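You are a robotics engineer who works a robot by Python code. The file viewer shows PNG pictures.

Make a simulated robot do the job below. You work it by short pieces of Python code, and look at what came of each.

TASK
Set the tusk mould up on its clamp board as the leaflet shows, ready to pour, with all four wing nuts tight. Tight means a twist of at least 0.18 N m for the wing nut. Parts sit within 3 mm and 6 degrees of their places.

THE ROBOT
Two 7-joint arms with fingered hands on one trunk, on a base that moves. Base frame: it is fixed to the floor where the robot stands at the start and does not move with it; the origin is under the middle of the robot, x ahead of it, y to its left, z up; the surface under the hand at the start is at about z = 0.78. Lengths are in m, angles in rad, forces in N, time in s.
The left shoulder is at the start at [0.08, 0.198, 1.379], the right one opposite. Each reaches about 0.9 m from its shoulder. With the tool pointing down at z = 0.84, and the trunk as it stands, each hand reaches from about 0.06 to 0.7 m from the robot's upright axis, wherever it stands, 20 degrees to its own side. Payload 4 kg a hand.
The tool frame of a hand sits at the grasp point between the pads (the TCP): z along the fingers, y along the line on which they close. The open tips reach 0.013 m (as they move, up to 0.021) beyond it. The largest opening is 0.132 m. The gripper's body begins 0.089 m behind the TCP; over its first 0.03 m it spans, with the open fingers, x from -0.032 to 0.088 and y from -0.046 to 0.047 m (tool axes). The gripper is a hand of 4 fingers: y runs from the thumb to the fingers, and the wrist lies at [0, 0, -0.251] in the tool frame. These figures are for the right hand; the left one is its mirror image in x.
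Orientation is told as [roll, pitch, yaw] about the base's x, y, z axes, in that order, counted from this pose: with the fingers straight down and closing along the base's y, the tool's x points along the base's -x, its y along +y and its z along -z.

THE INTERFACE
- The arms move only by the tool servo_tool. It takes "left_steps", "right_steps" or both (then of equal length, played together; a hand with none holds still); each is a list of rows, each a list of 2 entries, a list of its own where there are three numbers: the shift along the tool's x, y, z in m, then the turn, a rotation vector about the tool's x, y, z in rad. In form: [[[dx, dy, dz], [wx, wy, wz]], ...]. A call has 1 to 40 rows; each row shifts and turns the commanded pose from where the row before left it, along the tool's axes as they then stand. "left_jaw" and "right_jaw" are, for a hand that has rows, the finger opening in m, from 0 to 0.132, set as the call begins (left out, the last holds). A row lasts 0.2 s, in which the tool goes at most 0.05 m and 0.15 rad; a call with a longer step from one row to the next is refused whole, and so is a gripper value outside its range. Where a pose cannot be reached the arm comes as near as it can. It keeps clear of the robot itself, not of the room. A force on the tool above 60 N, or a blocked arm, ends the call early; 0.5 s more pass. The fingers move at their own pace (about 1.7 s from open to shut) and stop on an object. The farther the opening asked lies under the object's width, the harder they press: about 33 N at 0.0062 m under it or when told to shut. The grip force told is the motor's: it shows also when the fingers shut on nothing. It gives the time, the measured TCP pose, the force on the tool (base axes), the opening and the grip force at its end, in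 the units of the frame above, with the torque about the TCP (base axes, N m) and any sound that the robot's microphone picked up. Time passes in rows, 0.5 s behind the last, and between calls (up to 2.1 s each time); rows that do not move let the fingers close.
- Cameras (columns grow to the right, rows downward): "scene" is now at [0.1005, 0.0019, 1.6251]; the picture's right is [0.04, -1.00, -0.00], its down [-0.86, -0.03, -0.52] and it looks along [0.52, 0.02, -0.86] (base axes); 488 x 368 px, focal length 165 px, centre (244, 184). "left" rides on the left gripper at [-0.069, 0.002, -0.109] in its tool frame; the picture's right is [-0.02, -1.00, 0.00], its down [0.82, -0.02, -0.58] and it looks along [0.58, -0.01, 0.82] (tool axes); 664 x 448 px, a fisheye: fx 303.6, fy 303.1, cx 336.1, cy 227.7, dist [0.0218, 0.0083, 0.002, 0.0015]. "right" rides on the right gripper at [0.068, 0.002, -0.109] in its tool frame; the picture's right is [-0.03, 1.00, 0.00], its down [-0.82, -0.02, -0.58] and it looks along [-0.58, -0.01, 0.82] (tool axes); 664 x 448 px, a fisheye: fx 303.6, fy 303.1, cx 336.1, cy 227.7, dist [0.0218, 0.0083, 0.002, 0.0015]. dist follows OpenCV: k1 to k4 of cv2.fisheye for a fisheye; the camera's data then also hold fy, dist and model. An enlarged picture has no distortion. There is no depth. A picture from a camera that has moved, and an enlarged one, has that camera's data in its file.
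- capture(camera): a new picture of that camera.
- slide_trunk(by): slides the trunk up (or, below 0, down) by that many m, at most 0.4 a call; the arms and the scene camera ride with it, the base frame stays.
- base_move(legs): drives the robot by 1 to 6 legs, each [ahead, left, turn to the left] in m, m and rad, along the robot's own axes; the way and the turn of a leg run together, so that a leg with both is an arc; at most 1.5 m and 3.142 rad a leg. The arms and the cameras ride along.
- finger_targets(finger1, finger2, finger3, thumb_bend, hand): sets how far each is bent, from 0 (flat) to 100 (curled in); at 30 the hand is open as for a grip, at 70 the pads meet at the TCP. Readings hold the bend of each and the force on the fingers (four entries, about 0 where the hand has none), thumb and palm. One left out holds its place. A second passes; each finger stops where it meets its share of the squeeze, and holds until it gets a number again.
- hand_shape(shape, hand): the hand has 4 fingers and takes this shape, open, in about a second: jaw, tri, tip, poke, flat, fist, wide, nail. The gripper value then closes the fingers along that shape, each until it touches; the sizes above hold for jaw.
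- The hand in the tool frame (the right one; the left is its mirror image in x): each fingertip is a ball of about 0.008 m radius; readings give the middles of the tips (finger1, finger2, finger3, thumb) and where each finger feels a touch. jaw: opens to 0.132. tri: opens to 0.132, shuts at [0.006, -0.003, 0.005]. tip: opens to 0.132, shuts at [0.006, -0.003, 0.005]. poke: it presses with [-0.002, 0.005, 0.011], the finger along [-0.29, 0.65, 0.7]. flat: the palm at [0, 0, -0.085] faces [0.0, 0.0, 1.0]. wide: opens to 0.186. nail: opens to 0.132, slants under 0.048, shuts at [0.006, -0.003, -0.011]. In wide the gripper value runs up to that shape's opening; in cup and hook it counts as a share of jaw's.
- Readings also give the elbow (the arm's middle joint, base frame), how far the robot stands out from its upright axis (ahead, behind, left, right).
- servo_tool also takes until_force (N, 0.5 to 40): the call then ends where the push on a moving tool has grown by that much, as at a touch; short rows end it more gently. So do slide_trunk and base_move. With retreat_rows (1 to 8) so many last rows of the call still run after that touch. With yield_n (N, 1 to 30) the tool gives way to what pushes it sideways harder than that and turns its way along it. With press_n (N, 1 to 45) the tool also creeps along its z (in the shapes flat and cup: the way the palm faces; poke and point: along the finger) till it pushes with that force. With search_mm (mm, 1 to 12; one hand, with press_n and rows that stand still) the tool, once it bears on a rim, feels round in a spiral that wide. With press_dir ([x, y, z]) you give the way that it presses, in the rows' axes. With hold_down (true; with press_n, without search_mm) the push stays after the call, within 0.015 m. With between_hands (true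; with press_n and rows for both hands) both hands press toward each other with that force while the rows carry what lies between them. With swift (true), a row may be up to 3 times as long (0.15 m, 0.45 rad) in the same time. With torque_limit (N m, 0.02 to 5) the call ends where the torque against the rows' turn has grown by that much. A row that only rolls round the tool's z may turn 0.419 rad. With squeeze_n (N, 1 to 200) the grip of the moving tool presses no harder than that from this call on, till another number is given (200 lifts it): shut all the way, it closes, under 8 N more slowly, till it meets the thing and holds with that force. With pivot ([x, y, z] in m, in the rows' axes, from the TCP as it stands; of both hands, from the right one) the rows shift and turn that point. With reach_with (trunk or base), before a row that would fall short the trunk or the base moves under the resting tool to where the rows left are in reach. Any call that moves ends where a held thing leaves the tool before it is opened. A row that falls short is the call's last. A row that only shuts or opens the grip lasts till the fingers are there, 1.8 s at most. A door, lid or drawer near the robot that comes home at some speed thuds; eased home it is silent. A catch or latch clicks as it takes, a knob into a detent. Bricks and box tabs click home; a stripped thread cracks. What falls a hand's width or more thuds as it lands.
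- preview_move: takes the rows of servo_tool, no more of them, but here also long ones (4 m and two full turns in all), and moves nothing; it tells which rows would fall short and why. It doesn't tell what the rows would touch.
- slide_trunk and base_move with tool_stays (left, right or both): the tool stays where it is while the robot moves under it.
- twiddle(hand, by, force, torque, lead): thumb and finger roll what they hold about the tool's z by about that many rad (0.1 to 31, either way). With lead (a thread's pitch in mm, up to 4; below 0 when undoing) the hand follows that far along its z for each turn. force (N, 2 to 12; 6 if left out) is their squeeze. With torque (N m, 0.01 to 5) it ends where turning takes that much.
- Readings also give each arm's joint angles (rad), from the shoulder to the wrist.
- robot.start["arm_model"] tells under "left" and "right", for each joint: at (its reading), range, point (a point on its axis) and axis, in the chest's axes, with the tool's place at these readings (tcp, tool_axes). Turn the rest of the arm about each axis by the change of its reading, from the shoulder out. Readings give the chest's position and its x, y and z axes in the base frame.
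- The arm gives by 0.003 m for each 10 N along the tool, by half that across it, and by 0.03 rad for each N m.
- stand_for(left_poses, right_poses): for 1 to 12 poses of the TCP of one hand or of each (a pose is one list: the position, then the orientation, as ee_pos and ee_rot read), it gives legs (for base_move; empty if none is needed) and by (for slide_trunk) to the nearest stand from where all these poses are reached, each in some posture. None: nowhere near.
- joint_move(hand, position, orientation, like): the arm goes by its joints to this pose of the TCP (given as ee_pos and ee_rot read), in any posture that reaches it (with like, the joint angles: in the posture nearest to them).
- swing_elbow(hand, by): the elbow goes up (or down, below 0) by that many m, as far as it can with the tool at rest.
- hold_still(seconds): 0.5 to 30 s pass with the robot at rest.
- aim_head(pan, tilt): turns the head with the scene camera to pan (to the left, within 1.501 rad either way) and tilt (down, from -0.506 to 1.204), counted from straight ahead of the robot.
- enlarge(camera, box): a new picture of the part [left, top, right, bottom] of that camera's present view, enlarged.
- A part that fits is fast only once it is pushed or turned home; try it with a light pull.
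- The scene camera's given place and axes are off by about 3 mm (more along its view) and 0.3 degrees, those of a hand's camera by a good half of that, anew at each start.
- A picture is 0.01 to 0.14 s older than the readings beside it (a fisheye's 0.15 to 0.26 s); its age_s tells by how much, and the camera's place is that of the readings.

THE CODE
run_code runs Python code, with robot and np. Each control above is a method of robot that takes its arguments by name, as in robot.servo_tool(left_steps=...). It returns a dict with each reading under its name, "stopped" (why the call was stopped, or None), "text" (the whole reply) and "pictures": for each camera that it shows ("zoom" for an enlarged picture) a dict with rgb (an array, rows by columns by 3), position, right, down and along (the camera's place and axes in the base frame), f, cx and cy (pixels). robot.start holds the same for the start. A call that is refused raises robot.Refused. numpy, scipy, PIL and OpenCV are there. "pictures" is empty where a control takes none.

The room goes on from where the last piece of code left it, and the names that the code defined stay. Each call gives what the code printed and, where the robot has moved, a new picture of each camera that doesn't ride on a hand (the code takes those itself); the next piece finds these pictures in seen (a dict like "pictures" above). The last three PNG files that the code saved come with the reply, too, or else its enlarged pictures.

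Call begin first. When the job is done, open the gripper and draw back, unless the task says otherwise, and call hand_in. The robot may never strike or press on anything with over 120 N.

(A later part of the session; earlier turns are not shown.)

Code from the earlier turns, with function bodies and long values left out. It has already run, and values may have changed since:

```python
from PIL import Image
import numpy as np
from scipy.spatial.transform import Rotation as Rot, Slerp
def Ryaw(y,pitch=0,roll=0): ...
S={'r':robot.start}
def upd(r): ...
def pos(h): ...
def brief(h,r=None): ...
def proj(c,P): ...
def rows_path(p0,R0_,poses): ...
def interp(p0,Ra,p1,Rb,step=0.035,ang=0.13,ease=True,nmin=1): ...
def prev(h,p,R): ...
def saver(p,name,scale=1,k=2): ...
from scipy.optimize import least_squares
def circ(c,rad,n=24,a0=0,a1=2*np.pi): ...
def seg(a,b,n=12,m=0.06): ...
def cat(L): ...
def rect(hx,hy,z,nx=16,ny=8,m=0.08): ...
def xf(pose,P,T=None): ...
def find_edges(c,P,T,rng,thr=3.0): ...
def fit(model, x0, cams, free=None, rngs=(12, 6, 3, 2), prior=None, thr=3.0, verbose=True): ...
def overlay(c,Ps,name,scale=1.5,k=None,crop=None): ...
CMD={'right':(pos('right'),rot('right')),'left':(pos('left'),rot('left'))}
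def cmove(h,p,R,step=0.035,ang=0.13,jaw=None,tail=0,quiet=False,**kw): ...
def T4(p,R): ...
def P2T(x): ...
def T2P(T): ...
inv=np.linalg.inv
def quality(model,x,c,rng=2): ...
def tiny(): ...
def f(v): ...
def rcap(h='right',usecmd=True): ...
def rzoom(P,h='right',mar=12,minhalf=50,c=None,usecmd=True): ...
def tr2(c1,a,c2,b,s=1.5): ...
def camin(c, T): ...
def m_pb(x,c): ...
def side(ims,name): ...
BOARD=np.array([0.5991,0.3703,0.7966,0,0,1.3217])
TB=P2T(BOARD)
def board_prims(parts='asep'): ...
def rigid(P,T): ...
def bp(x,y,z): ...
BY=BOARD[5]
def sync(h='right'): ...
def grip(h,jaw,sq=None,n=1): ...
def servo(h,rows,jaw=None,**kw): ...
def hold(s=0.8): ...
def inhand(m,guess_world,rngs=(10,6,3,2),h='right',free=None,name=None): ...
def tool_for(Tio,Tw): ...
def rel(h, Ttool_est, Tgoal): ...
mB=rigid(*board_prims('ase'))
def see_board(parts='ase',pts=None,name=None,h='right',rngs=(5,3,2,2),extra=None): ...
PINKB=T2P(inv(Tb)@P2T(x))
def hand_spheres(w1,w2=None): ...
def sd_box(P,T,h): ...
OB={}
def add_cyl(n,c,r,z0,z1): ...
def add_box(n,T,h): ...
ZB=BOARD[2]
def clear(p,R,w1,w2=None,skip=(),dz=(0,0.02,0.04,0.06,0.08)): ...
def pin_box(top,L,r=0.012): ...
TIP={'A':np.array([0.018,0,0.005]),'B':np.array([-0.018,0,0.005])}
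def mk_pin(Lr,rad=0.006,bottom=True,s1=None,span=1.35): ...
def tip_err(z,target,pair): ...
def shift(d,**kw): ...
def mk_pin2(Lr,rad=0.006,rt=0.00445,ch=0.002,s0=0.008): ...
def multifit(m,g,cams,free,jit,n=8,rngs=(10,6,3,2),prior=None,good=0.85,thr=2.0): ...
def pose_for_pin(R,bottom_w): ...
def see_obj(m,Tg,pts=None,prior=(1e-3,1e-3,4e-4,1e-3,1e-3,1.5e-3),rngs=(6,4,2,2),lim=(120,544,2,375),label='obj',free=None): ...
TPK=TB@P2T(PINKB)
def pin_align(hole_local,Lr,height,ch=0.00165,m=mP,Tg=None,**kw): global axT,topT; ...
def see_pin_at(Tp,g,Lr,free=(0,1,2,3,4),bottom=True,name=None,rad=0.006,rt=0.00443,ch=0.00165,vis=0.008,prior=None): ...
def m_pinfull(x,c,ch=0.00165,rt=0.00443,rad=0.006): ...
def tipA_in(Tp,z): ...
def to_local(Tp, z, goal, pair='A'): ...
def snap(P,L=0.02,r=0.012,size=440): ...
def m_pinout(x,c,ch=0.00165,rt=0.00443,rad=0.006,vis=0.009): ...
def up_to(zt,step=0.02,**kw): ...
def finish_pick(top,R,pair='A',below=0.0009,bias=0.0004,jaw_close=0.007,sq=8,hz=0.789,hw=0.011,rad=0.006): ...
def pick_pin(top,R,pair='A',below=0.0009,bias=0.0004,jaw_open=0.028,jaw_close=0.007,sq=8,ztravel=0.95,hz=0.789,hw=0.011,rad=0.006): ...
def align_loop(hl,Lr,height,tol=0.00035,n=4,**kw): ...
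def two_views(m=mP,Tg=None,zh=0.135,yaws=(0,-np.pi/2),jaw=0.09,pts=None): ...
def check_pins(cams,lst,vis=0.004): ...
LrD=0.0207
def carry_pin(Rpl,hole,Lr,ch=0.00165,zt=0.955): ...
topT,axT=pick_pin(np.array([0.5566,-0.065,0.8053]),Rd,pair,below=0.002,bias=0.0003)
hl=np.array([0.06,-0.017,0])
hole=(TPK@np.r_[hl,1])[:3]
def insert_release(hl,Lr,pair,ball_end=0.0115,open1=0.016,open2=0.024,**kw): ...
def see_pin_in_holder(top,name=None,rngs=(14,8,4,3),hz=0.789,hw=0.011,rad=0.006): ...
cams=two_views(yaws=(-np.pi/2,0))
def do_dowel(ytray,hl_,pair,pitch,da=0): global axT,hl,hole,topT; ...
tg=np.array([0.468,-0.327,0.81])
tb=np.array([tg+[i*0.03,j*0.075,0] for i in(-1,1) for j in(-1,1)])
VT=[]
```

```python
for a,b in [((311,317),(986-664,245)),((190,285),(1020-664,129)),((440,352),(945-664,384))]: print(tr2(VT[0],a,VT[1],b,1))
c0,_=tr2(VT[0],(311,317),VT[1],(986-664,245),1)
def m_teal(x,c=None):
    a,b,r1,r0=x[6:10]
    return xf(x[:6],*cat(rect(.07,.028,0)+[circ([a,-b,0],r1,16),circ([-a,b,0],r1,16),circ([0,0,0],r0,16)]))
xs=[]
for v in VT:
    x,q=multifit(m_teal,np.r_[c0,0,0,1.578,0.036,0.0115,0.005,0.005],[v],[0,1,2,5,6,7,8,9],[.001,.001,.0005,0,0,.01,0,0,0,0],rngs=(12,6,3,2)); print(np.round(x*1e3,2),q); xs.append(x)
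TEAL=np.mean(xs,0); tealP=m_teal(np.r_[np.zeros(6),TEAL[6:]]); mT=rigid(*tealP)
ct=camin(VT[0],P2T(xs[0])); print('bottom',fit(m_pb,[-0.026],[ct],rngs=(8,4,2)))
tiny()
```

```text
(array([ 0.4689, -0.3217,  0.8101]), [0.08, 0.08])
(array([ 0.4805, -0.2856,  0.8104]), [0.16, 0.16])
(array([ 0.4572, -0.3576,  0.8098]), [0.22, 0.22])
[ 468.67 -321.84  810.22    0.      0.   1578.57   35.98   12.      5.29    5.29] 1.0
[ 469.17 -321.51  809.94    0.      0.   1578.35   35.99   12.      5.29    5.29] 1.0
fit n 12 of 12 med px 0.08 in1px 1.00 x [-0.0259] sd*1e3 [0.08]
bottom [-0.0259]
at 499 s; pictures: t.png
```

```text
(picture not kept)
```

```python
def pick_block(m,X0,R,dz,jaw,sq,pre=0.025,off=(0,0,0)):
    # dz: TCP height over the model's origin
    T0=P2T(X0); tcp=(T0@np.r_[off,1])[:3]+[0,0,dz]
    cmove('right',tcp+[0,0,0.06],R,jaw=jaw,quiet=True,step=0.02)
    r=cmove('right',tcp+[0,0,pre],R,step=0.005,until_force=4,quiet=True); hold(0.6)
    if r['stopped']: raise Exception('touched')
    T,z,q=see_obj(m,T0,prior=(3e-3,3e-3,5e-4,1e-3,1e-3,2e-2))
    if q<0.5: overlay(z,m(T2P(T))[0],'a.png',1); raise Exception('not there')
    d=(T@np.r_[off,1])[:3]+[0,0,dz]-z['tool'][:3,3]
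    r=shift(d,step=0.005,until_force=4,quiet=True); hold(0.5)
    if r['stopped']: raise Exception('touched')
    T,z,q=see_obj(m,T0,prior=(3e-3,3e-3,5e-4,1e-3,1e-3,2e-2))
    if q<0.4: overlay(z,m(T2P(T))[0],'a.png',1); raise Exception('not there')
    grip('right',0.0,sq,3); hold(0.5)
    return inv(z['tool'])@T
Tio=pick_block(mT,TEAL[:6],Ryaw(TEAL[5]),-0.005,0.074,20)
shift([0,0,0.03],step=0.006,quiet=True); r=hold(); print(r['right_mean force'])
Tio,z,x=inhand(mT,T2P(T4(*CMD['right'])@Tio),name='a.png')
```

```text
obj d [ 0.75 -0.4  -0.8   0.05  0.37  0.34] q 1.0
obj d [-0.33 -1.07 -0.02  0.07  0.14  0.39] q 0.98
right t 506.9 p [ 0.4708 -0.3224  0.8042] rpy [ 0.003 -0.006  1.573] F [0.2, -0.2, -0.5] T [0.0, -0.02, -0.01] w 0.0502 g 20.1 stop None
  fingers [17.8, 17.5, 17.1, 0.0, 18.6, 0.0] [[0.0183, 0.0322, 0.0053], [-0.0178, 0.0331, 0.0044], [-0.0186, -0.0321, 0.0055], [0.0171, -0.0322, 0.004]] [[0.018, 0.0278, 0.0053], [-0.0182, 0.0275, 0.0051], [-0.0184, -0.0281, 0.0046], [0.0176, -0.0281, 0.0052]]
[-0.14, -0.26, -1.55]
fit n 96 of 96 med px 0.08 in1px 0.94 x [ 0.4688 -0.3212  0.8397  0.0016  0.0001  1.5753] sd*1e3 [0.01 0.03 0.04 1.78 0.6  0.33]
in hand [ 0.4  0.7  5.6 -1.1  7.8  2.7] q 0.94
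at 510 s; pictures: scene, a.png
```

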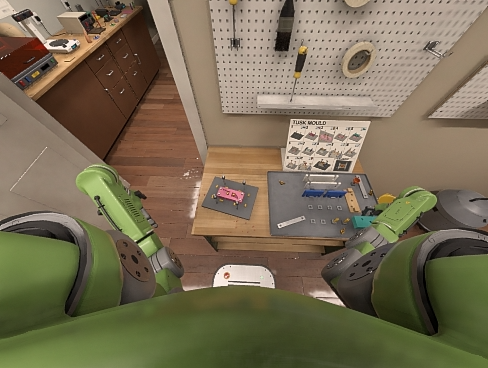

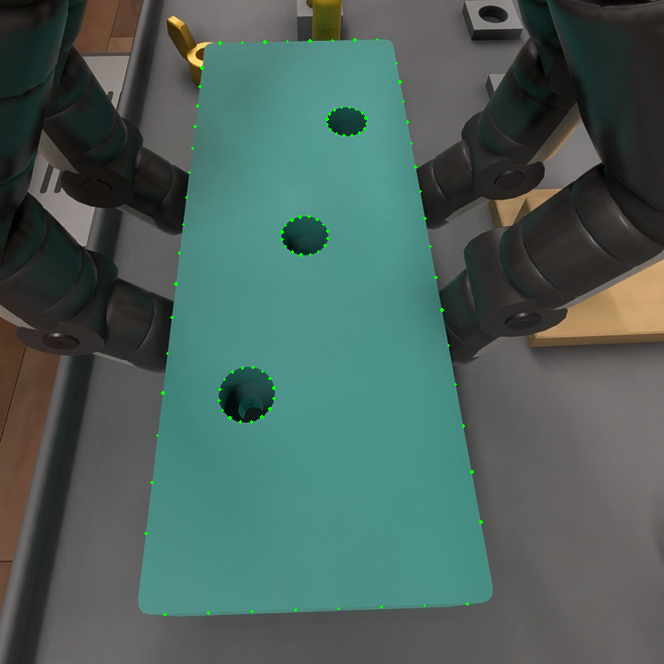

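```python
def place_align(Tgoal_local,Tio,height,n=3,tol=0.0005,parts='ase',extra=None):
    for it in range(n):
        Tb,z=see_board(parts=parts,extra=extra)
        e=T2P(inv(Tgoal_local)@inv(Tb)@z['tool']@Tio); print('  part vs goal',np.round(e*1e3,2))
        if (np.hypot(*e[:2])<tol and abs(e[2]-height)<0.001 and abs(e[5])<0.005) or it==n-1: break
        if np.hypot(*e[:2])>0.005: raise Exception('far off')
        p,R=rel('right',z['tool'],Tb@T4([0,0,height],np.eye(3))@Tgoal_local@inv(Tio)); cmove('right',p,R,step=0.004,quiet=True); hold(0.6)
    return Tb,z,e
TG=P2T(PINKB*[1,1,1,0,0,1]+[0,0,0.026,0,0,0])
up_to(0.955)
p,R=tool_for(Tio,TB@T4([0,0,0.105],np.eye(3))@TG); cmove('right',p,R,step=0.025,quiet=True)
p,R=tool_for(Tio,TB@T4([0,0,0.03],np.eye(3))@TG); cmove('right',p,R,step=0.015,quiet=True)
p,R=tool_for(Tio,TB@T4([0,0,0.010],np.eye(3))@TG); cmove('right',p,R,step=0.005,quiet=True,until_force=4); hold()
Tio,z,x=inhand(mT,T2P(T4(*CMD['right'])@Tio))
Tb,z,e=place_align(TG,Tio,0.009); overlay(z,mB(T2P(Tb))[0],'a.png',1)
```

```text
fit n 96 of 96 med px 0.07 in1px 0.99 x [ 0.5995  0.3696  0.8597  0.0024 -0.0067  1.3174] sd*1e3 [0.01 0.01 0.03 1.69 0.55 0.28]
in hand [ 0.4  0.6  5.4 -0.7  9.   3.5] q 0.99
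board d [ 0.01  0.29 -0.14 -0.01 -2.96 -0.17] q 0.31
  part vs goal [-0.53 -0.31  9.94  2.36 -3.73 -3.39]
board d [  0.15   0.02   0.94  -0.17 -23.57   0.93] q 0.3
  part vs goal [ 1.41 -0.18  7.73  0.57 27.1   4.14]
board d [-0.74  0.12 -0.88 -0.11  0.07  0.34] q 0.32
  part vs goal [ -1.37  -0.07  10.76   0.71 -23.19  -3.53]
at 524 s; pictures: scene, a.png
```

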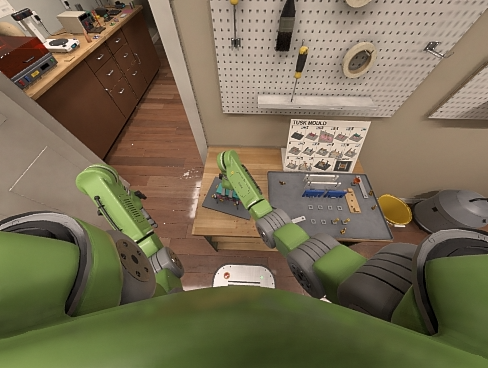

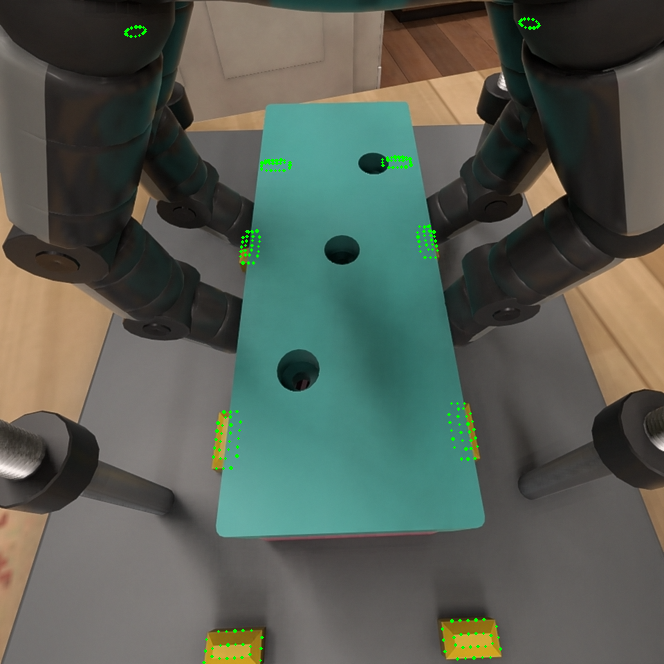

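```python
def fit(model,x0,cams,free=None,rngs=(12,6,3,2),prior=None,thr=3.0,verbose=True):
    x=np.array(x0,float); x00=x.copy(); free=np.arange(len(x)) if free is None else np.array(list(free))
    for rng in rngs:
        obs=[find_edges(c,*model(x,c),rng,thr) for c in cams]; s_=max(0.5,rng/4)
        def f(y,raw=False):
            xx=x.copy(); xx[free]=y
            e=np.concatenate([(((proj(c,model(xx,c)[0])-q)*n).sum(1))[ok] for c,(q,n,ok) in zip(cams,obs)])
            if raw: return e
            e=np.sign(e)*s_*np.sqrt(np.log1p((e/s_)**2))
            return np.r_[e,((xx-x00)/np.array(prior if prior is not None else 9.))[free]]
        s=least_squares(f,x[free],x_scale='jac'); x[free]=s.x
    if verbose:
        e=f(s.x,True); print('fit n',len(e),'of',sum(len(o[2]) for o in obs),'med px %.2f'%np.median(np.abs(e)),'x',x)
    return x
HELD={}   # name -> (Tio, half sizes) box in the hand
def visible(c,Pw,w=None,skip=()):
    w=S['r']['right_grip_width'] if w is None else w
    t=np.linspace(0.03,0.9,45)[None,:,None]; Q=(Pw[:,None]+(c['position']-Pw)[:,None]*t).reshape(-1,3); sd=np.full(len(Q),9.)
    for n,f in OB.items():
        if n.startswith(('tray',)+tuple(skip)): continue
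        sd=np.minimum(sd,f(Q)+0.0002)
    for Tb_,h in HELD.values(): sd=np.minimum(sd,sd_box(Q,c['tool']@Tb_,np.array(h))-0.001)
    Qt=(Q-c['tool'][:3,3])@c['tool'][:3,:3]; Sp,lab=hand_spheres(w); Sp=Sp[[l!='palm' for l in lab]]
    sd=np.minimum(sd,(np.linalg.norm(Qt[:,None]-Sp[None,:,:3],axis=2)-Sp[:,3]-0.002).min(1))
    uv=proj(c,Pw) if c.get('model')=='fisheye' else None
    return sd.reshape(len(Pw),-1).min(1)>0
def see_board(parts='aseo',name=None,rngs=(6,4,2,2),extra=None,lim=(110,560,3,365)):
    P,T=board_prims(parts) if parts else (np.zeros((0,3)),np.zeros((0,3)))
    if extra is not None: P,T=cat([(P,T),extra])
    c=rcap(); Pw=xf(BOARD,P); uv=proj(c,Pw); ok=visible(c,Pw)&(uv[:,0]>lim[0])&(uv[:,0]<lim[1])&(uv[:,1]>lim[2])&(uv[:,1]<lim[3])
    m=rigid(P[ok],T[ok]); z=rzoom(Pw[ok],c=c,mar=6)
    x=fit(m,BOARD,[z],rngs=rngs,prior=[1e-3,1e-3,4e-4,3e-4,3e-4,1e-3],verbose=False)
    print('board d',np.round((x-BOARD)*1e3,2),'q',round(quality(m,x,z),2),'n',ok.sum()); z['pts']=m(x)[0]
    if name: overlay(z,m(x)[0],name,1)
    return P2T(x),z
add_box('pink',TPK@T4([0,0,-.013],np.eye(3)),[.07,.028,.013])
HELD['teal']=(Tio@T4([0,0,-.013],np.eye(3)),[.07,.028,.013])
Tb,z,e=place_align(TG,Tio,0.009,parts='aseo',n=4); overlay(z,z['pts'],'a.png',1)
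```

```text
board d [-0.77  0.13 -0.79  0.01 -0.06  0.1 ] q 0.91 n 54
  part vs goal [ -1.37  -0.09  10.67   0.59 -23.06  -3.28]
board d [ 0.04 -0.22 -0.09  0.03 -0.02 -0.11] q 1.0 n 53
  part vs goal [-0.19  0.42  8.43 -2.89 -4.46  5.31]
board d [-0.35  0.08 -0.27  0.03  0.02 -0.12] q 0.96 n 55
  part vs goal [ 0.1  -0.65  9.02 -2.03 -1.25 -3.47]
board d [-0.3  -0.3  -0.62  0.03 -0.03  0.14] q 0.92 n 53
  part vs goal [ 0.64  0.68  9.61  6.88  1.52 -2.77]
at 528 s; pictures: scene, a.png
```

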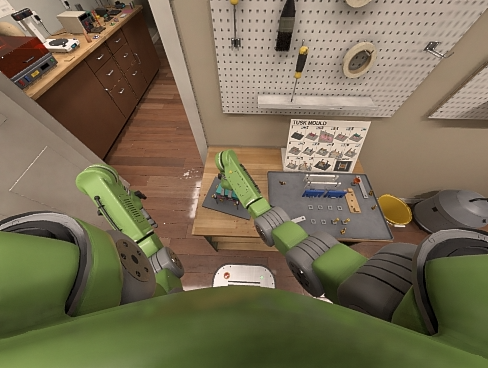

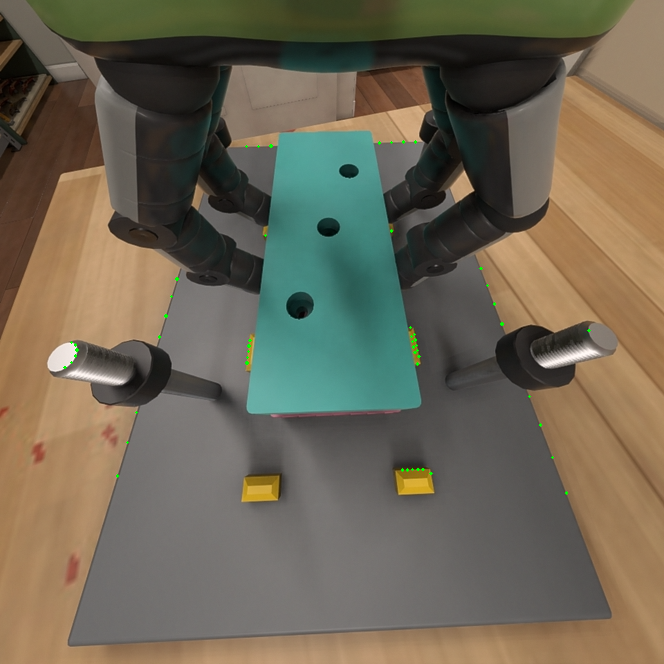

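```python
def place_align(Tgoal_local,Tio,height,n=3,tol=0.0006,parts='aseo',extra=None):
    for it in range(n+1):
        Tb,z=see_board(parts=parts,extra=extra)
        e=T2P(inv(Tgoal_local)@inv(Tb)@z['tool']@Tio); print('  part vs goal',np.round(e*1e3,2))
        if (np.hypot(*e[:2])<tol and abs(e[2]-height)<0.001 and np.abs(e[3:]).max()<0.008) or it==n: break
        if np.hypot(*e[:2])>0.005: raise Exception('far off')
        err=e-[0,0,height,0,0,0]; db=np.array([.0005,.0005,.0004,.003,.003,.003]); keep=np.clip(err*0.5,-db,db)
        p,R=rel('right',z['tool'],Tb@Tgoal_local@P2T(keep+[0,0,height,0,0,0])@inv(Tio)); cmove('right',p,R,step=0.004,quiet=True); hold(0.6)
    return Tb,z,e
def lower(dist,force=6,step=0.001):
    c0=CMD['right']; r=servo('right',rows_path(*c0,interp(*c0,c0[0]-[0,0,dist],c0[1],step)),until_force=force); st=r['stopped']
    r=hold(0.7)
    if st: sync()
    else: CMD['right']=(c0[0]-[0,0,dist],c0[1])
    print('lower: stopped' if st else 'lower: ran through','dz %.1f'%((pos('right')[2]-c0[0][2])*1e3),'F',r['right_mean force'],'T',r['right_wrist_torque']); return st
Tb,z,e=place_align(TG,Tio,0.009,n=2)
lower(0.013,8)
Tio,z2,x=inhand(mT,T2P(T4(*CMD['right'])@Tio)); Tb,z,e=place_align(TG,Tio,0,n=0)
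side([overlay(z,z['pts'],None,0.8)],'a.png')
```

```text
board d [-0.29 -0.3  -0.62  0.03 -0.03  0.14] q 0.92 n 53
  part vs goal [ 0.64  0.68  9.61  6.88  1.52 -2.77]
board d [-0.38 -0.23 -0.31  0.04 -0.01  0.08] q 1.0 n 54
  part vs goal [0.38 0.31 9.23 0.11 0.9  6.58]
  >> ["stopped in row 14 (right hand): the force on the tool changed by as much as was asked; the commanded pose now lies on the row's line, as far along as the tool got"]
lower: stopped dz -9.1 F [-0.23, 0.18, 0.73] T [-0.02, 0.01, -0.02]
fit n 95 of 96 med px 0.05 x [0.5984 0.3714 0.8498 0.0003 0.0019 1.3277]
in hand [ 0.4  0.5  5.5 -0.2  9.7  3.4] q 0.98
board d [-0.79  0.73  0.13  0.01  0.02  0.41] q 0.98 n 64
  part vs goal [ 0.56  0.29 -0.3   0.31  1.87  6.32]
at 534 s; pictures: scene, a.png
```

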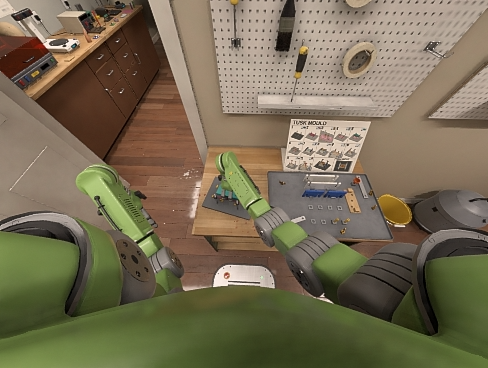

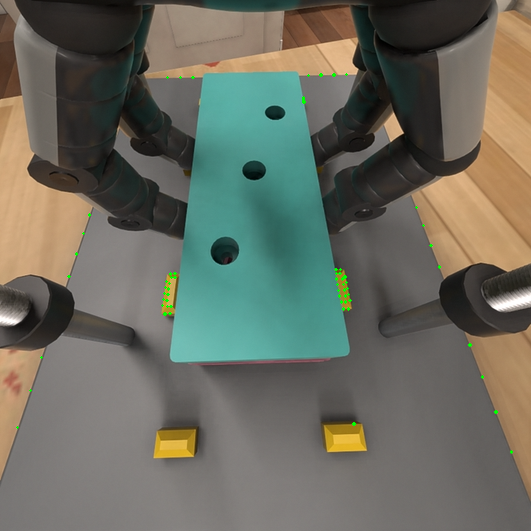

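```python
TG0=P2T(np.array([0,-0.00015,0.0533,0,0,0]))
for it in range(3):
    p,R=CMD['right']; cmove('right',p-TB[:3,:3]@np.r_[e[:2]*0.5,0],Rot.from_euler('z',-e[5]*0.6).as_matrix()@R,quiet=True); r=hold(0.6); print(r['right_mean force'])
    Tio,z2,x=inhand(mT,T2P(T4(*CMD['right'])@Tio)); Tb,z,e=place_align(TG0,Tio,0,n=0)
    if abs(e[5])<0.0025 and np.abs(e[:2]).max()<0.0004: break
grip('right',0.070); HELD.clear()
shift([0,0,0.03],step=0.008,quiet=True)
add_box('teal',TB@T4([0,0,.0403],np.eye(3)),[.07,.028,.013])
up_to(ZB+0.14); ims=[]
for a in (0,-np.pi/2):
    R=Ryaw(BY+a,-0.15); cmove('right',bp(0,0,0.14),R,quiet=True,jaw=0.12); hold(0.9)
    Tb,z=see_board(); x=fit(mT,T2P(Tb@TG0),[z],rngs=(5,3,2),verbose=False); print('teal in board',np.round(T2P(inv(Tb)@P2T(x))*1e3,2))
    ims.append(Image.fromarray(rzoom(mT(x)[0],mar=40)['rgb']).rotate(180))
side(ims,'a.png')
```

```text
[-0.06, 0.53, -0.23]
fit n 95 of 96 med px 0.06 x [ 0.5986  0.3712  0.85   -0.0003  0.0008  1.3232]
in hand [0.4 0.5 5.5 0.1 8.5 6.7] q 0.98
board d [-0.51  0.51  0.29 -0.01 -0.02  0.11] q 1.0 n 57
  part vs goal [ 0.36  0.2  -0.22 -0.25  0.77  1.43]
right t 536.0 p [0.5997 0.3704 0.8432] rpy [ 0.    -0.009  1.314] F [0.2, 0.5, 0.2] T [-0.01, -0.03, 0.01] w 0.0687 g 0.1 stop None
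  fingers [0.0, 0.0, 0.0, 0.0, 0.0, 0.1] [[0.0181, 0.0419, 0.0051], [-0.0183, 0.0432, 0.0051], [-0.0175, -0.0433, 0.0058], [0.0182, -0.042, 0.0045]] None
board d [-0.55  0.55 -0.31 -0.06  0.07 -0.46] q 0.9 n 241
teal in board [ 0.36  0.03 53.27 -0.41  1.85  1.24]
board d [-0.11  0.23  0.09 -0.03 -0.02  0.8 ] q 0.9 n 267
teal in board [ 0.45  0.11 53.18 -1.55  0.33  1.42]
at 544 s; pictures: scene, a.png
```

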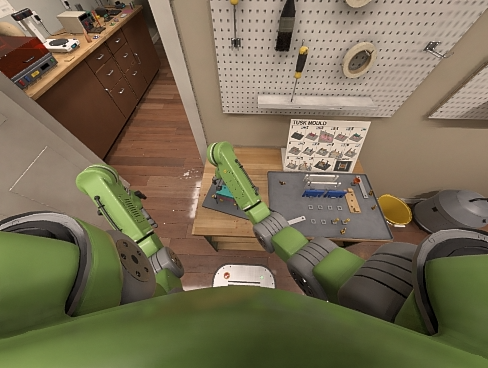

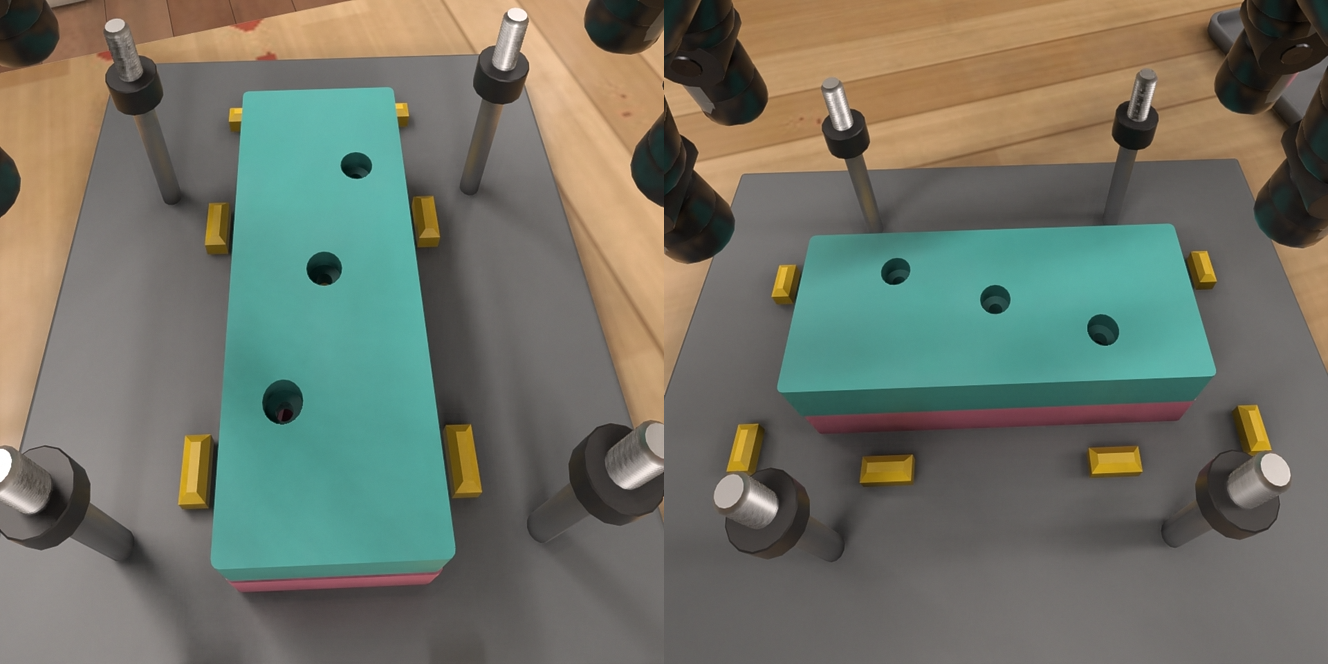

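```python
up_to(0.97); cmove('right',[0.62,0.0,0.97],Ryaw(0),quiet=True)
print(S['r']['chest position'])
r=upd(robot.slide_trunk(by=1.31-S['r']['chest position'][2],tool_stays='right')); brief('right'); print(r['chest position'],pos('left'))
hold(); print(pos('right')-CMD['right'][0]); sync()
wb=np.array([[x,y,zz] for x in(0.62,0.73) for y in(-0.03,-0.245) for zz in(0.785,0.85)])
VW=[]
for yaw,pi,d in [(0,-0.35,0.15),(1.3,0,0.13),(-1.3,0,0.13)]:
    R=Ryaw(yaw,pi); p=np.array([0.665,-0.136,0.82])-R@np.array([-0.02,0,d]); t=prev('right',p,R)
    if 'every row' not in t: print(yaw,t); continue
    cmove('right',p,R,quiet=True); hold(0.9); VW.append(rzoom(wb,mar=4))
saver(VW[0],'a.png',1.5); saver(VW[1],'b.png',1.5)
```

```text
[0.0929, 0.2778, 1.3674]
right t 550.5 p [ 0.6191 -0.0021  0.9691] rpy [ 0.003  0.004 -0.004] F [0.4, -0.6, 0.2] T [0.02, -0.04, 0.02] w 0.1183 g 0.0 stop None
[0.0905, 0.2795, 1.3409] [0.4189 0.7001 0.9324]
[-0.0009 -0.0021 -0.0009]
at 563 s; pictures: scene, a.png, b.png
```

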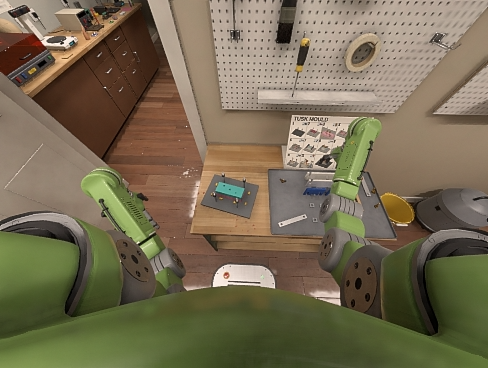

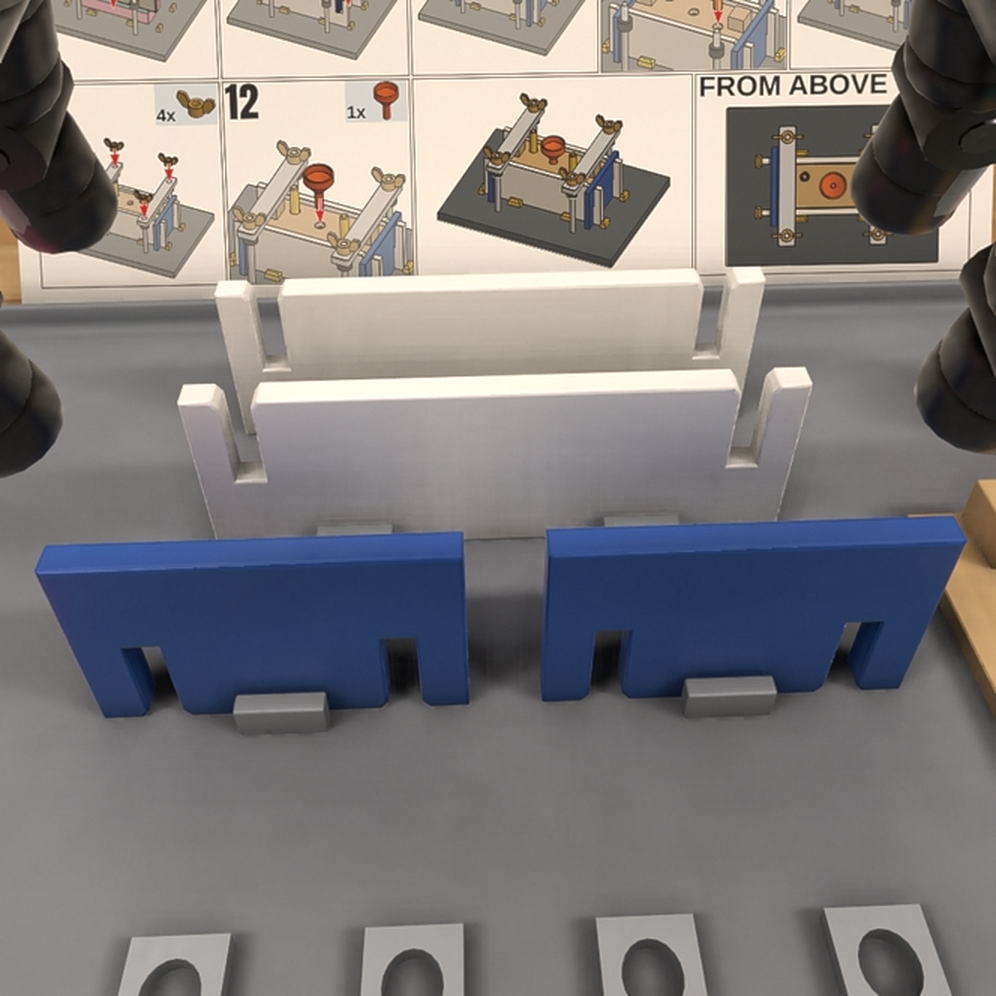

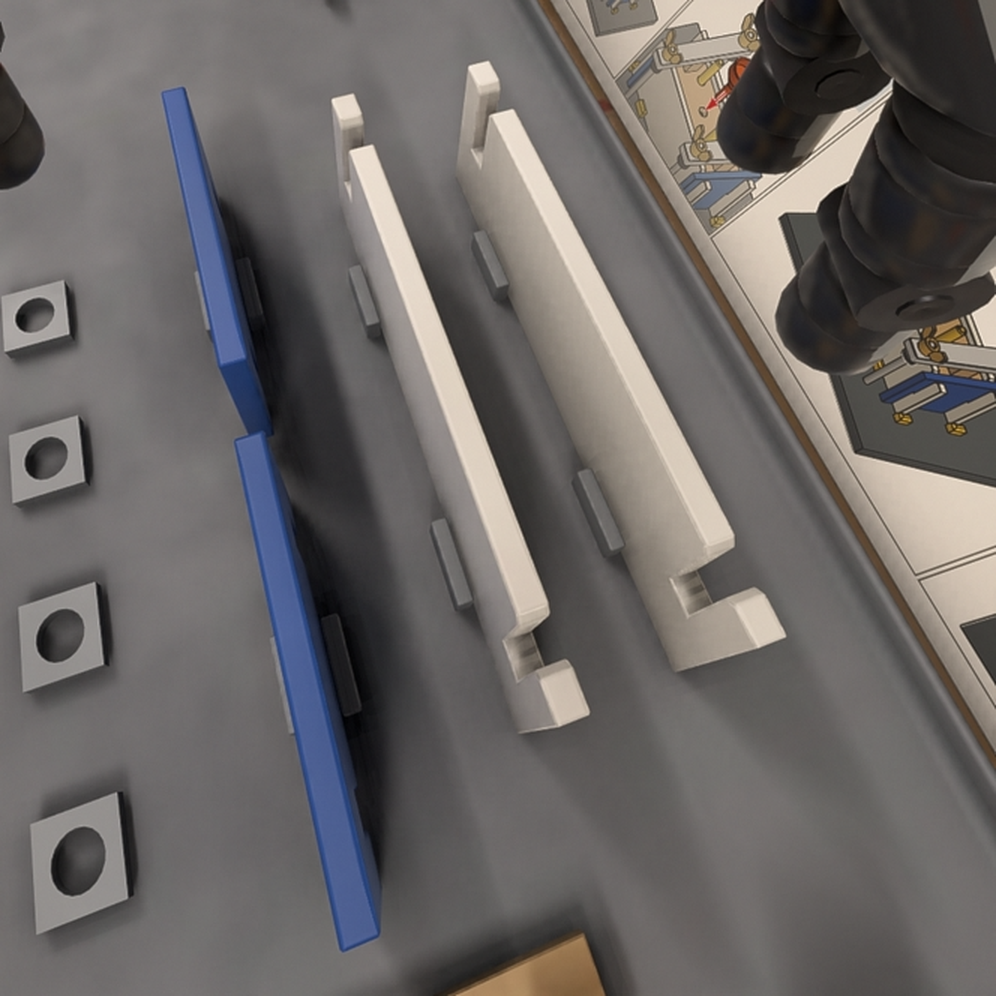

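```python
def wall_poly(kind,d):
    hl,ht,H,sc,sw,sd=d
    if kind=='w': return [(-hl,0),(-sc-sw,0),(-sc-sw,-sd),(-sc+sw,-sd),(-sc+sw,0),(sc-sw,0),(sc-sw,-sd),(sc+sw,-sd),(sc+sw,0),(hl,0),(hl,-H),(-hl,-H)]
    return [(-hl,0),(hl,0),(hl,-H),(sc+sw,-H),(sc+sw,-H+sd),(sc-sw,-H+sd),(sc-sw,-H),(-sc+sw,-H),(-sc+sw,-H+sd),(-sc-sw,-H+sd),(-sc-sw,-H),(-hl,-H)]
WN={}
def wall_edges(kind,d):
    pl=wall_poly(kind,d); L=[]; ht=d[1]
    if kind not in WN: WN[kind]=[int(np.clip(np.hypot(pl[i][0]-pl[(i+1)%12][0],pl[i][1]-pl[(i+1)%12][1])/0.004,2,24)) for i in range(12)]
    for i in range(12):
        a,b=pl[i],pl[(i+1)%12]; ln=np.hypot(a[0]-b[0],a[1]-b[1]); mm=min(0.35,0.003/ln)
        for s in(-1,1): L.append(seg([a[0],s*ht,a[1]],[b[0],s*ht,b[1]],WN[kind][i],mm))
        if abs(abs(a[0])-d[0])<1e-9: L.append(seg([a[0],-ht,a[1]],[a[0],ht,a[1]],4,0.25))
    return cat(L)
def wall_sdf(kind,d,T):
    hl,ht,H,sc,sw,sd=d; zc=-sd/2+0.002 if kind=='w' else -H+sd/2-0.002
    def f(P):
        v=sd_box(P,T@T4([0,0,-H/2],np.eye(3)),np.array([hl,ht,H/2]))
        for s in(-1,1): v=np.maximum(v,-sd_box(P,T@T4([s*sc,0,zc],np.eye(3)),np.array([sw,ht+.01,sd/2+0.002])))
        return v
    return f
def vis_sdf(c,Pw,fs,eps=0.0004):
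    t=(np.linspace(0.0,1,70)**2*0.9+0.004)[None,:,None]; Q=(Pw[:,None]+(c['position']-Pw)[:,None]*t).reshape(-1,3)
    sd=np.min([f(Q) for f in fs],0); return sd.reshape(len(Pw),-1).min(1)>-0.00005
def sub(m,masks): return lambda x,c: tuple(a[masks[id(c)]] for a in m(x,c))
for a,b in [((181,387),(334,98)),((806,368),(590,709)),((218,283),(469,65)),((38,574),(164,92)),((464,533),(246,358)),((548,556),(236,440)),((953,517),(378,935))]: print(tr2(VW[0],a,VW[1],b))
```

```text
(array([ 0.673 , -0.0514,  0.8548]), [0.91, 0.91])
(array([ 0.6817, -0.2281,  0.8493]), [0.53, 0.53])
(array([ 0.7194, -0.0512,  0.8548]), [0.67, 0.67])
(array([ 0.6201, -0.0294,  0.849 ]), [0.56, 0.56])
(array([ 0.6275, -0.1287,  0.8497]), [0.22, 0.22])
(array([ 0.6208, -0.1488,  0.849 ]), [0.15, 0.15])
(array([ 0.6284, -0.2484,  0.8495]), [0.21, 0.21])
at 563 s; pictures: none, as the robot has not moved
```

```python
WD={'w':np.array([0.090,0.004,0.065,0.075,0.0045,0.030]),'b':np.array([0.050,0.004,0.065,0.0325,0.0045,0.034])}
WP={'w1':np.array([0.677,-0.139,0.849,0,0,1.578]),'w2':np.array([0.723,-0.139,0.849,0,0,1.578]),'b1':np.array([0.624,-0.079,0.849,0,0,1.578]),'b2':np.array([0.625,-0.199,0.849,0,0,1.578])}
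def fit_wall(n,cams,free,rngs):
    k=n[0]; m=lambda x,c=None: xf(x[:6],*wall_edges(k,x[6:12])); x0=np.r_[WP[n],WD[k]]
    fs=[wall_sdf(j[0],WD[j[0]],P2T(WP[j])) for j in WP]
    masks={id(c):vis_sdf(c,m(x0)[0],fs) for c in cams}
    ms=sub(m,masks); x=fit(ms,x0,cams,free=free,rngs=rngs,thr=2,verbose=False); print(n,np.round(x*1e3,2),[round(quality(ms,x,c,3),2) for c in cams]); return x,ms
for n in WP:
    x,ms=fit_wall(n,VW,[0,1,2,5],(12,8,5)); WP[n]=x[:6]
res={}
for n in WP:
    x,ms=fit_wall(n,VW,[0,1,2,3,5,6,7,8,9,10,11],(8,5,3)); WP[n]=x[:6]; res[n]=(x,ms)
overlay(VW[0],[ms(x,VW[0])[0] for x,ms in res.values()],'a.png',1.5)
```

```text
w1 [ 677.45 -138.72  848.88    0.      0.   1580.97   90.      4.     65.     75.      4.5    30.  ] [np.float64(0.7), np.float64(0.58), np.float64(0.43)]
w2 [ 725.67 -138.36  848.61    0.      0.   1581.15   90.      4.     65.     75.      4.5    30.  ] [np.float64(0.64), np.float64(0.62), np.float64(0.61)]
b1 [ 623.76  -79.11  849.41    0.      0.   1581.91   50.      4.     65.     32.5     4.5    34.  ] [np.float64(0.53), np.float64(0.42), np.float64(0.33)]
b2 [ 624.46 -198.7   849.76    0.      0.   1579.45   50.      4.     65.     32.5     4.5    34.  ] [np.float64(0.59), np.float64(0.67), np.float64(0.35)]
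w1 [ 677.36 -138.64  848.96   -0.96    0.   1580.43   89.89    4.05   64.05   74.33    4.75   33.6 ] [np.float64(0.85), np.float64(0.68), np.float64(0.5)]
w2 [ 725.48 -138.34  848.86   -0.34    0.   1581.04   89.88    3.96   63.38   74.28    4.51   33.83] [np.float64(0.72), np.float64(0.74), np.float64(0.78)]
b1 [ 623.92  -79.13  849.32    3.04    0.   1579.7    49.71    3.76   65.38   32.35    4.5    33.47] [np.float64(0.79), np.float64(0.46), np.float64(0.45)]
b2 [ 624.69 -198.74  849.61   -1.95    0.   1578.7    49.83    3.61   66.17   32.43    4.48   33.85] [np.float64(0.73), np.float64(0.51), np.float64(0.43)]
at 563 s; pictures: a.png
```

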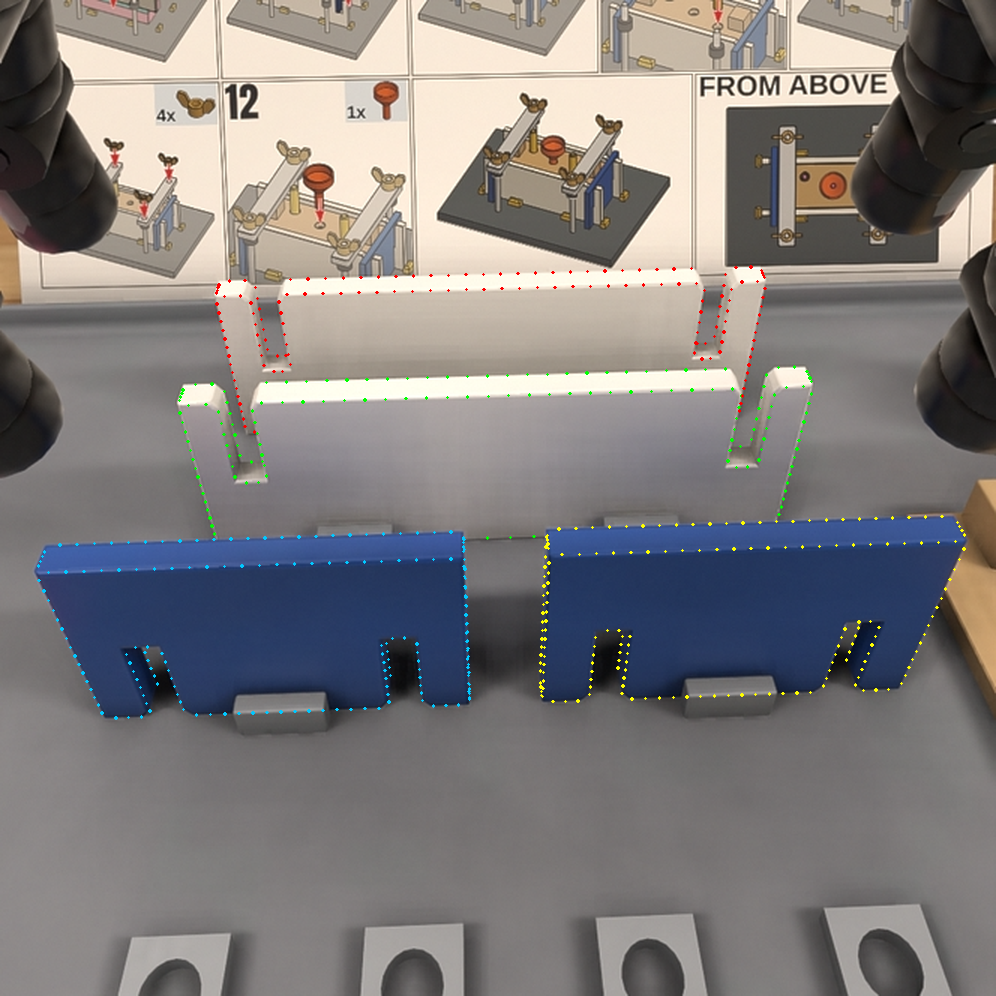

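```python
print('leaflet',tr2(VW[0],(318,178),VW[1],(740,72)))
WD={'w':np.array([0.0899,0.004,0.066,0.0743,0.0046,0.0338]),'b':np.array([0.0499,0.0038,0.066,0.0324,0.0045,0.0338])}
WE={k:wall_edges(k,WD[k]) for k in WD}
def finger_sdf(c,w=None):
    w=S['r']['right_grip_width'] if w is None else w; Sp,lab=hand_spheres(w); Sp=Sp[[l!='palm' for l in lab]]; T=c['tool']
    return lambda Q:(np.linalg.norm(((Q-T[:3,3])@T[:3,:3])[:,None]-Sp[None,:,:3],axis=2)-Sp[:,3]-0.0015).min(1)
def see_wall(k,Tg,prior=(2e-3,2e-3,5e-4,2e-3,1e-3,1e-2),rngs=(8,5,3,2),others=(),lim=(100,564,2,365),label='wall',n=4):
    c=rcap(); P,T=WE[k]; g=T2P(Tg); Pw=xf(g,P); uv=proj(c,Pw)
    ok=vis_sdf(c,Pw,[wall_sdf(k,WD[k],Tg),finger_sdf(c)]+list(others))&(uv[:,0]>lim[0])&(uv[:,0]<lim[1])&(uv[:,1]>lim[2])&(uv[:,1]<lim[3])
    z=rzoom(Pw[ok],c=c,mar=6); m=lambda x,c=None: xf(T2P(Tg@P2T(x)),P[ok],T[ok])
    x,q=multifit(m,np.zeros(6),[z],range(6),[.001,.0007,0,0,0,0],rngs=rngs,prior=prior,n=n,good=0.8)
    print(label,'d(local)',np.round(x*1e3,2),'q',round(q,2),'n',ok.sum()); z['pts']=m(x)[0]
    return Tg@P2T(x),z,q
OB.pop('tray_blue',None); OB.pop('tray_white',None)
for n in WP: WP[n][2]=0.8493; WP[n][3]=0; OB['tray_'+n]=wall_sdf(n[0],WD[n[0]],P2T(WP[n]))
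def approach_wall(n,yaw,depth=0.004,jaw=0.026,pitch=0):
    T0=P2T(WP[n]); R=Ryaw(yaw,pitch); tcp=T0[:3,3]+[0,0,-depth]-R@np.array([0,0,0.005]); print('clear',clear(tcp,R,jaw,skip=('tray_'+n,)))
    up_to(0.93); cmove('right',[tcp[0],tcp[1],0.93],R,jaw=jaw,quiet=True); cmove('right',tcp+[0,0,0.022],R,step=0.015,quiet=True); hold(0.7)
    oth=[OB[j] for j in OB if j.startswith('tray_') and j!='tray_'+n]
    for it in range(3):
        T,z,q=see_wall(n[0],T0,others=oth)
        if q<0.4: overlay(z,z['pts'],'a.png',1); raise Exception('not there')
        d=T[:3,3]+[0,0,-depth]-(z['tool']@[0,0,0.005,1])[:3]; print('  left',np.round(d*1e3,2))
        if np.abs(d).max()<0.0006 or it==2: break
        r=shift(d if it==0 else d*0.6,step=0.005,until_force=4,quiet=True); hold(0.6)
        if r['stopped']: raise Exception('touched')
    return T,z
T,z=approach_wall('w1',WP['w1'][5]); overlay(z,z['pts'],'a.png',1.3)
```

```text
leaflet (array([ 0.821 , -0.0662,  0.8316]), [0.58, 0.58])
clear (np.float64(6.3), 'tray_w2', 'B2')
wall d(local) [-1.2  -0.1  -0.12 -0.12  0.02 -1.61] q 0.8 n 96
  left [  0.72  -1.95 -22.17]
wall d(local) [ 0.37 -0.17 -0.04  0.28 -0.04 -1.71] q 0.76 n 96
  left [ 0.06  1.53 -0.16]
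wall d(local) [ 1.08 -0.32 -0.29  0.31  0.01 -1.09] q 0.77 n 94
  left [-0.01  1.24 -0.33]
at 574 s; pictures: scene, a.png
```

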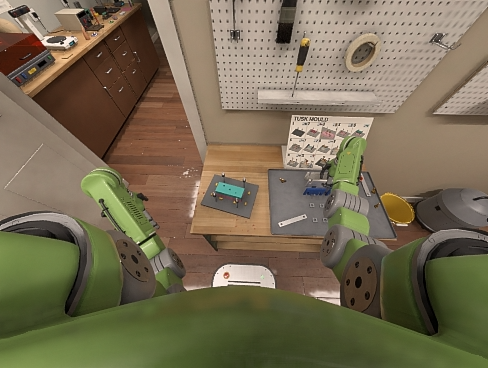

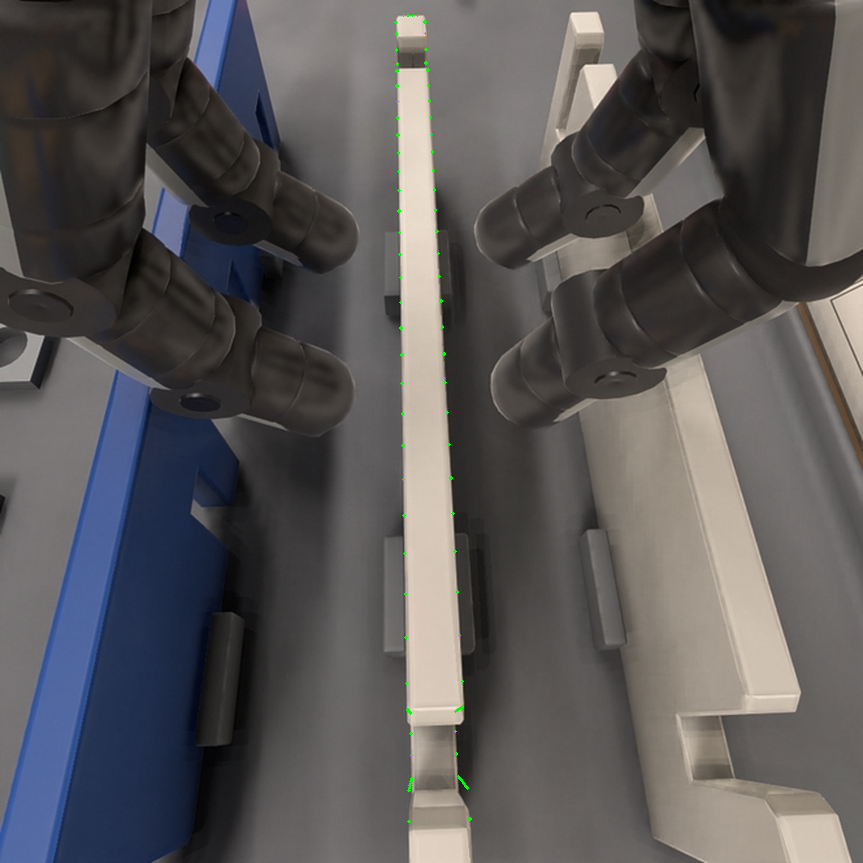

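```python
def cross_w(cw):
    sc,sw=WD['w'][3:5]; L=[]
    for s in(-1,1):
        for xx in (sc-sw-cw,sc+sw+cw): L.append(seg([s*xx,-.004,0],[s*xx,.004,0],6,0.22))
        L.append(seg([s*(sc-sw),-.004,-cw],[s*(sc-sw),.004,-cw],5,0.22))
    L.append(seg([.0899,-.004,0],[.0899,.004,0],5,0.22))
    return cat(L)
cw_=camin(z,T)
mc=lambda x,c=None:(cross_w(x[1])[0]+[x[0],0,x[2]],cross_w(x[1])[1])
x,q=multifit(mc,[0,0.002,0],[cw_],[0,1],[.001,.0003,0],rngs=(8,5,3,2),thr=1.0,n=12,good=0.9); print(x*1e3,q)
im=overlay(cw_,mc(x)[0],None,2.5); side([im.crop((700,0,900,250)).resize((400,500)),im.crop((720,1250,960,1660))],'a.png')
```

```text
[0.0822 1.7063 0.    ] 0.6923076923076923
at 574 s; pictures: a.png
```

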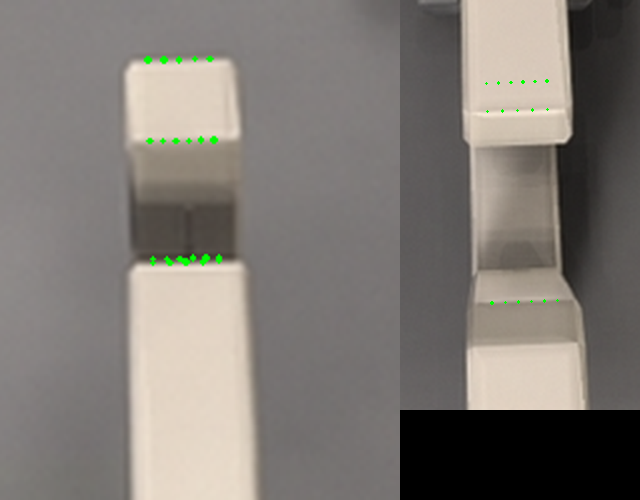

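```python
x,q=multifit(mc,[-0.002,0.002,0.0012],[cw_],[0,1,2],[.0005,.0002,.0004],rngs=(6,4,3,2),thr=1.0,n=12,good=0.95); print(x*1e3,q,T2P(T))
im=overlay(cw_,mc(x)[0],None,2.5); side([im.crop((700,0,900,250)).resize((400,500)),im.crop((720,1250,960,1660))],'a.png')
```

```text
[-1.8715  1.8734  1.3609] 0.8205128205128205 [ 0.6777 -0.1376  0.849   0.0003  0.      1.5793]
at 574 s; pictures: a.png
```

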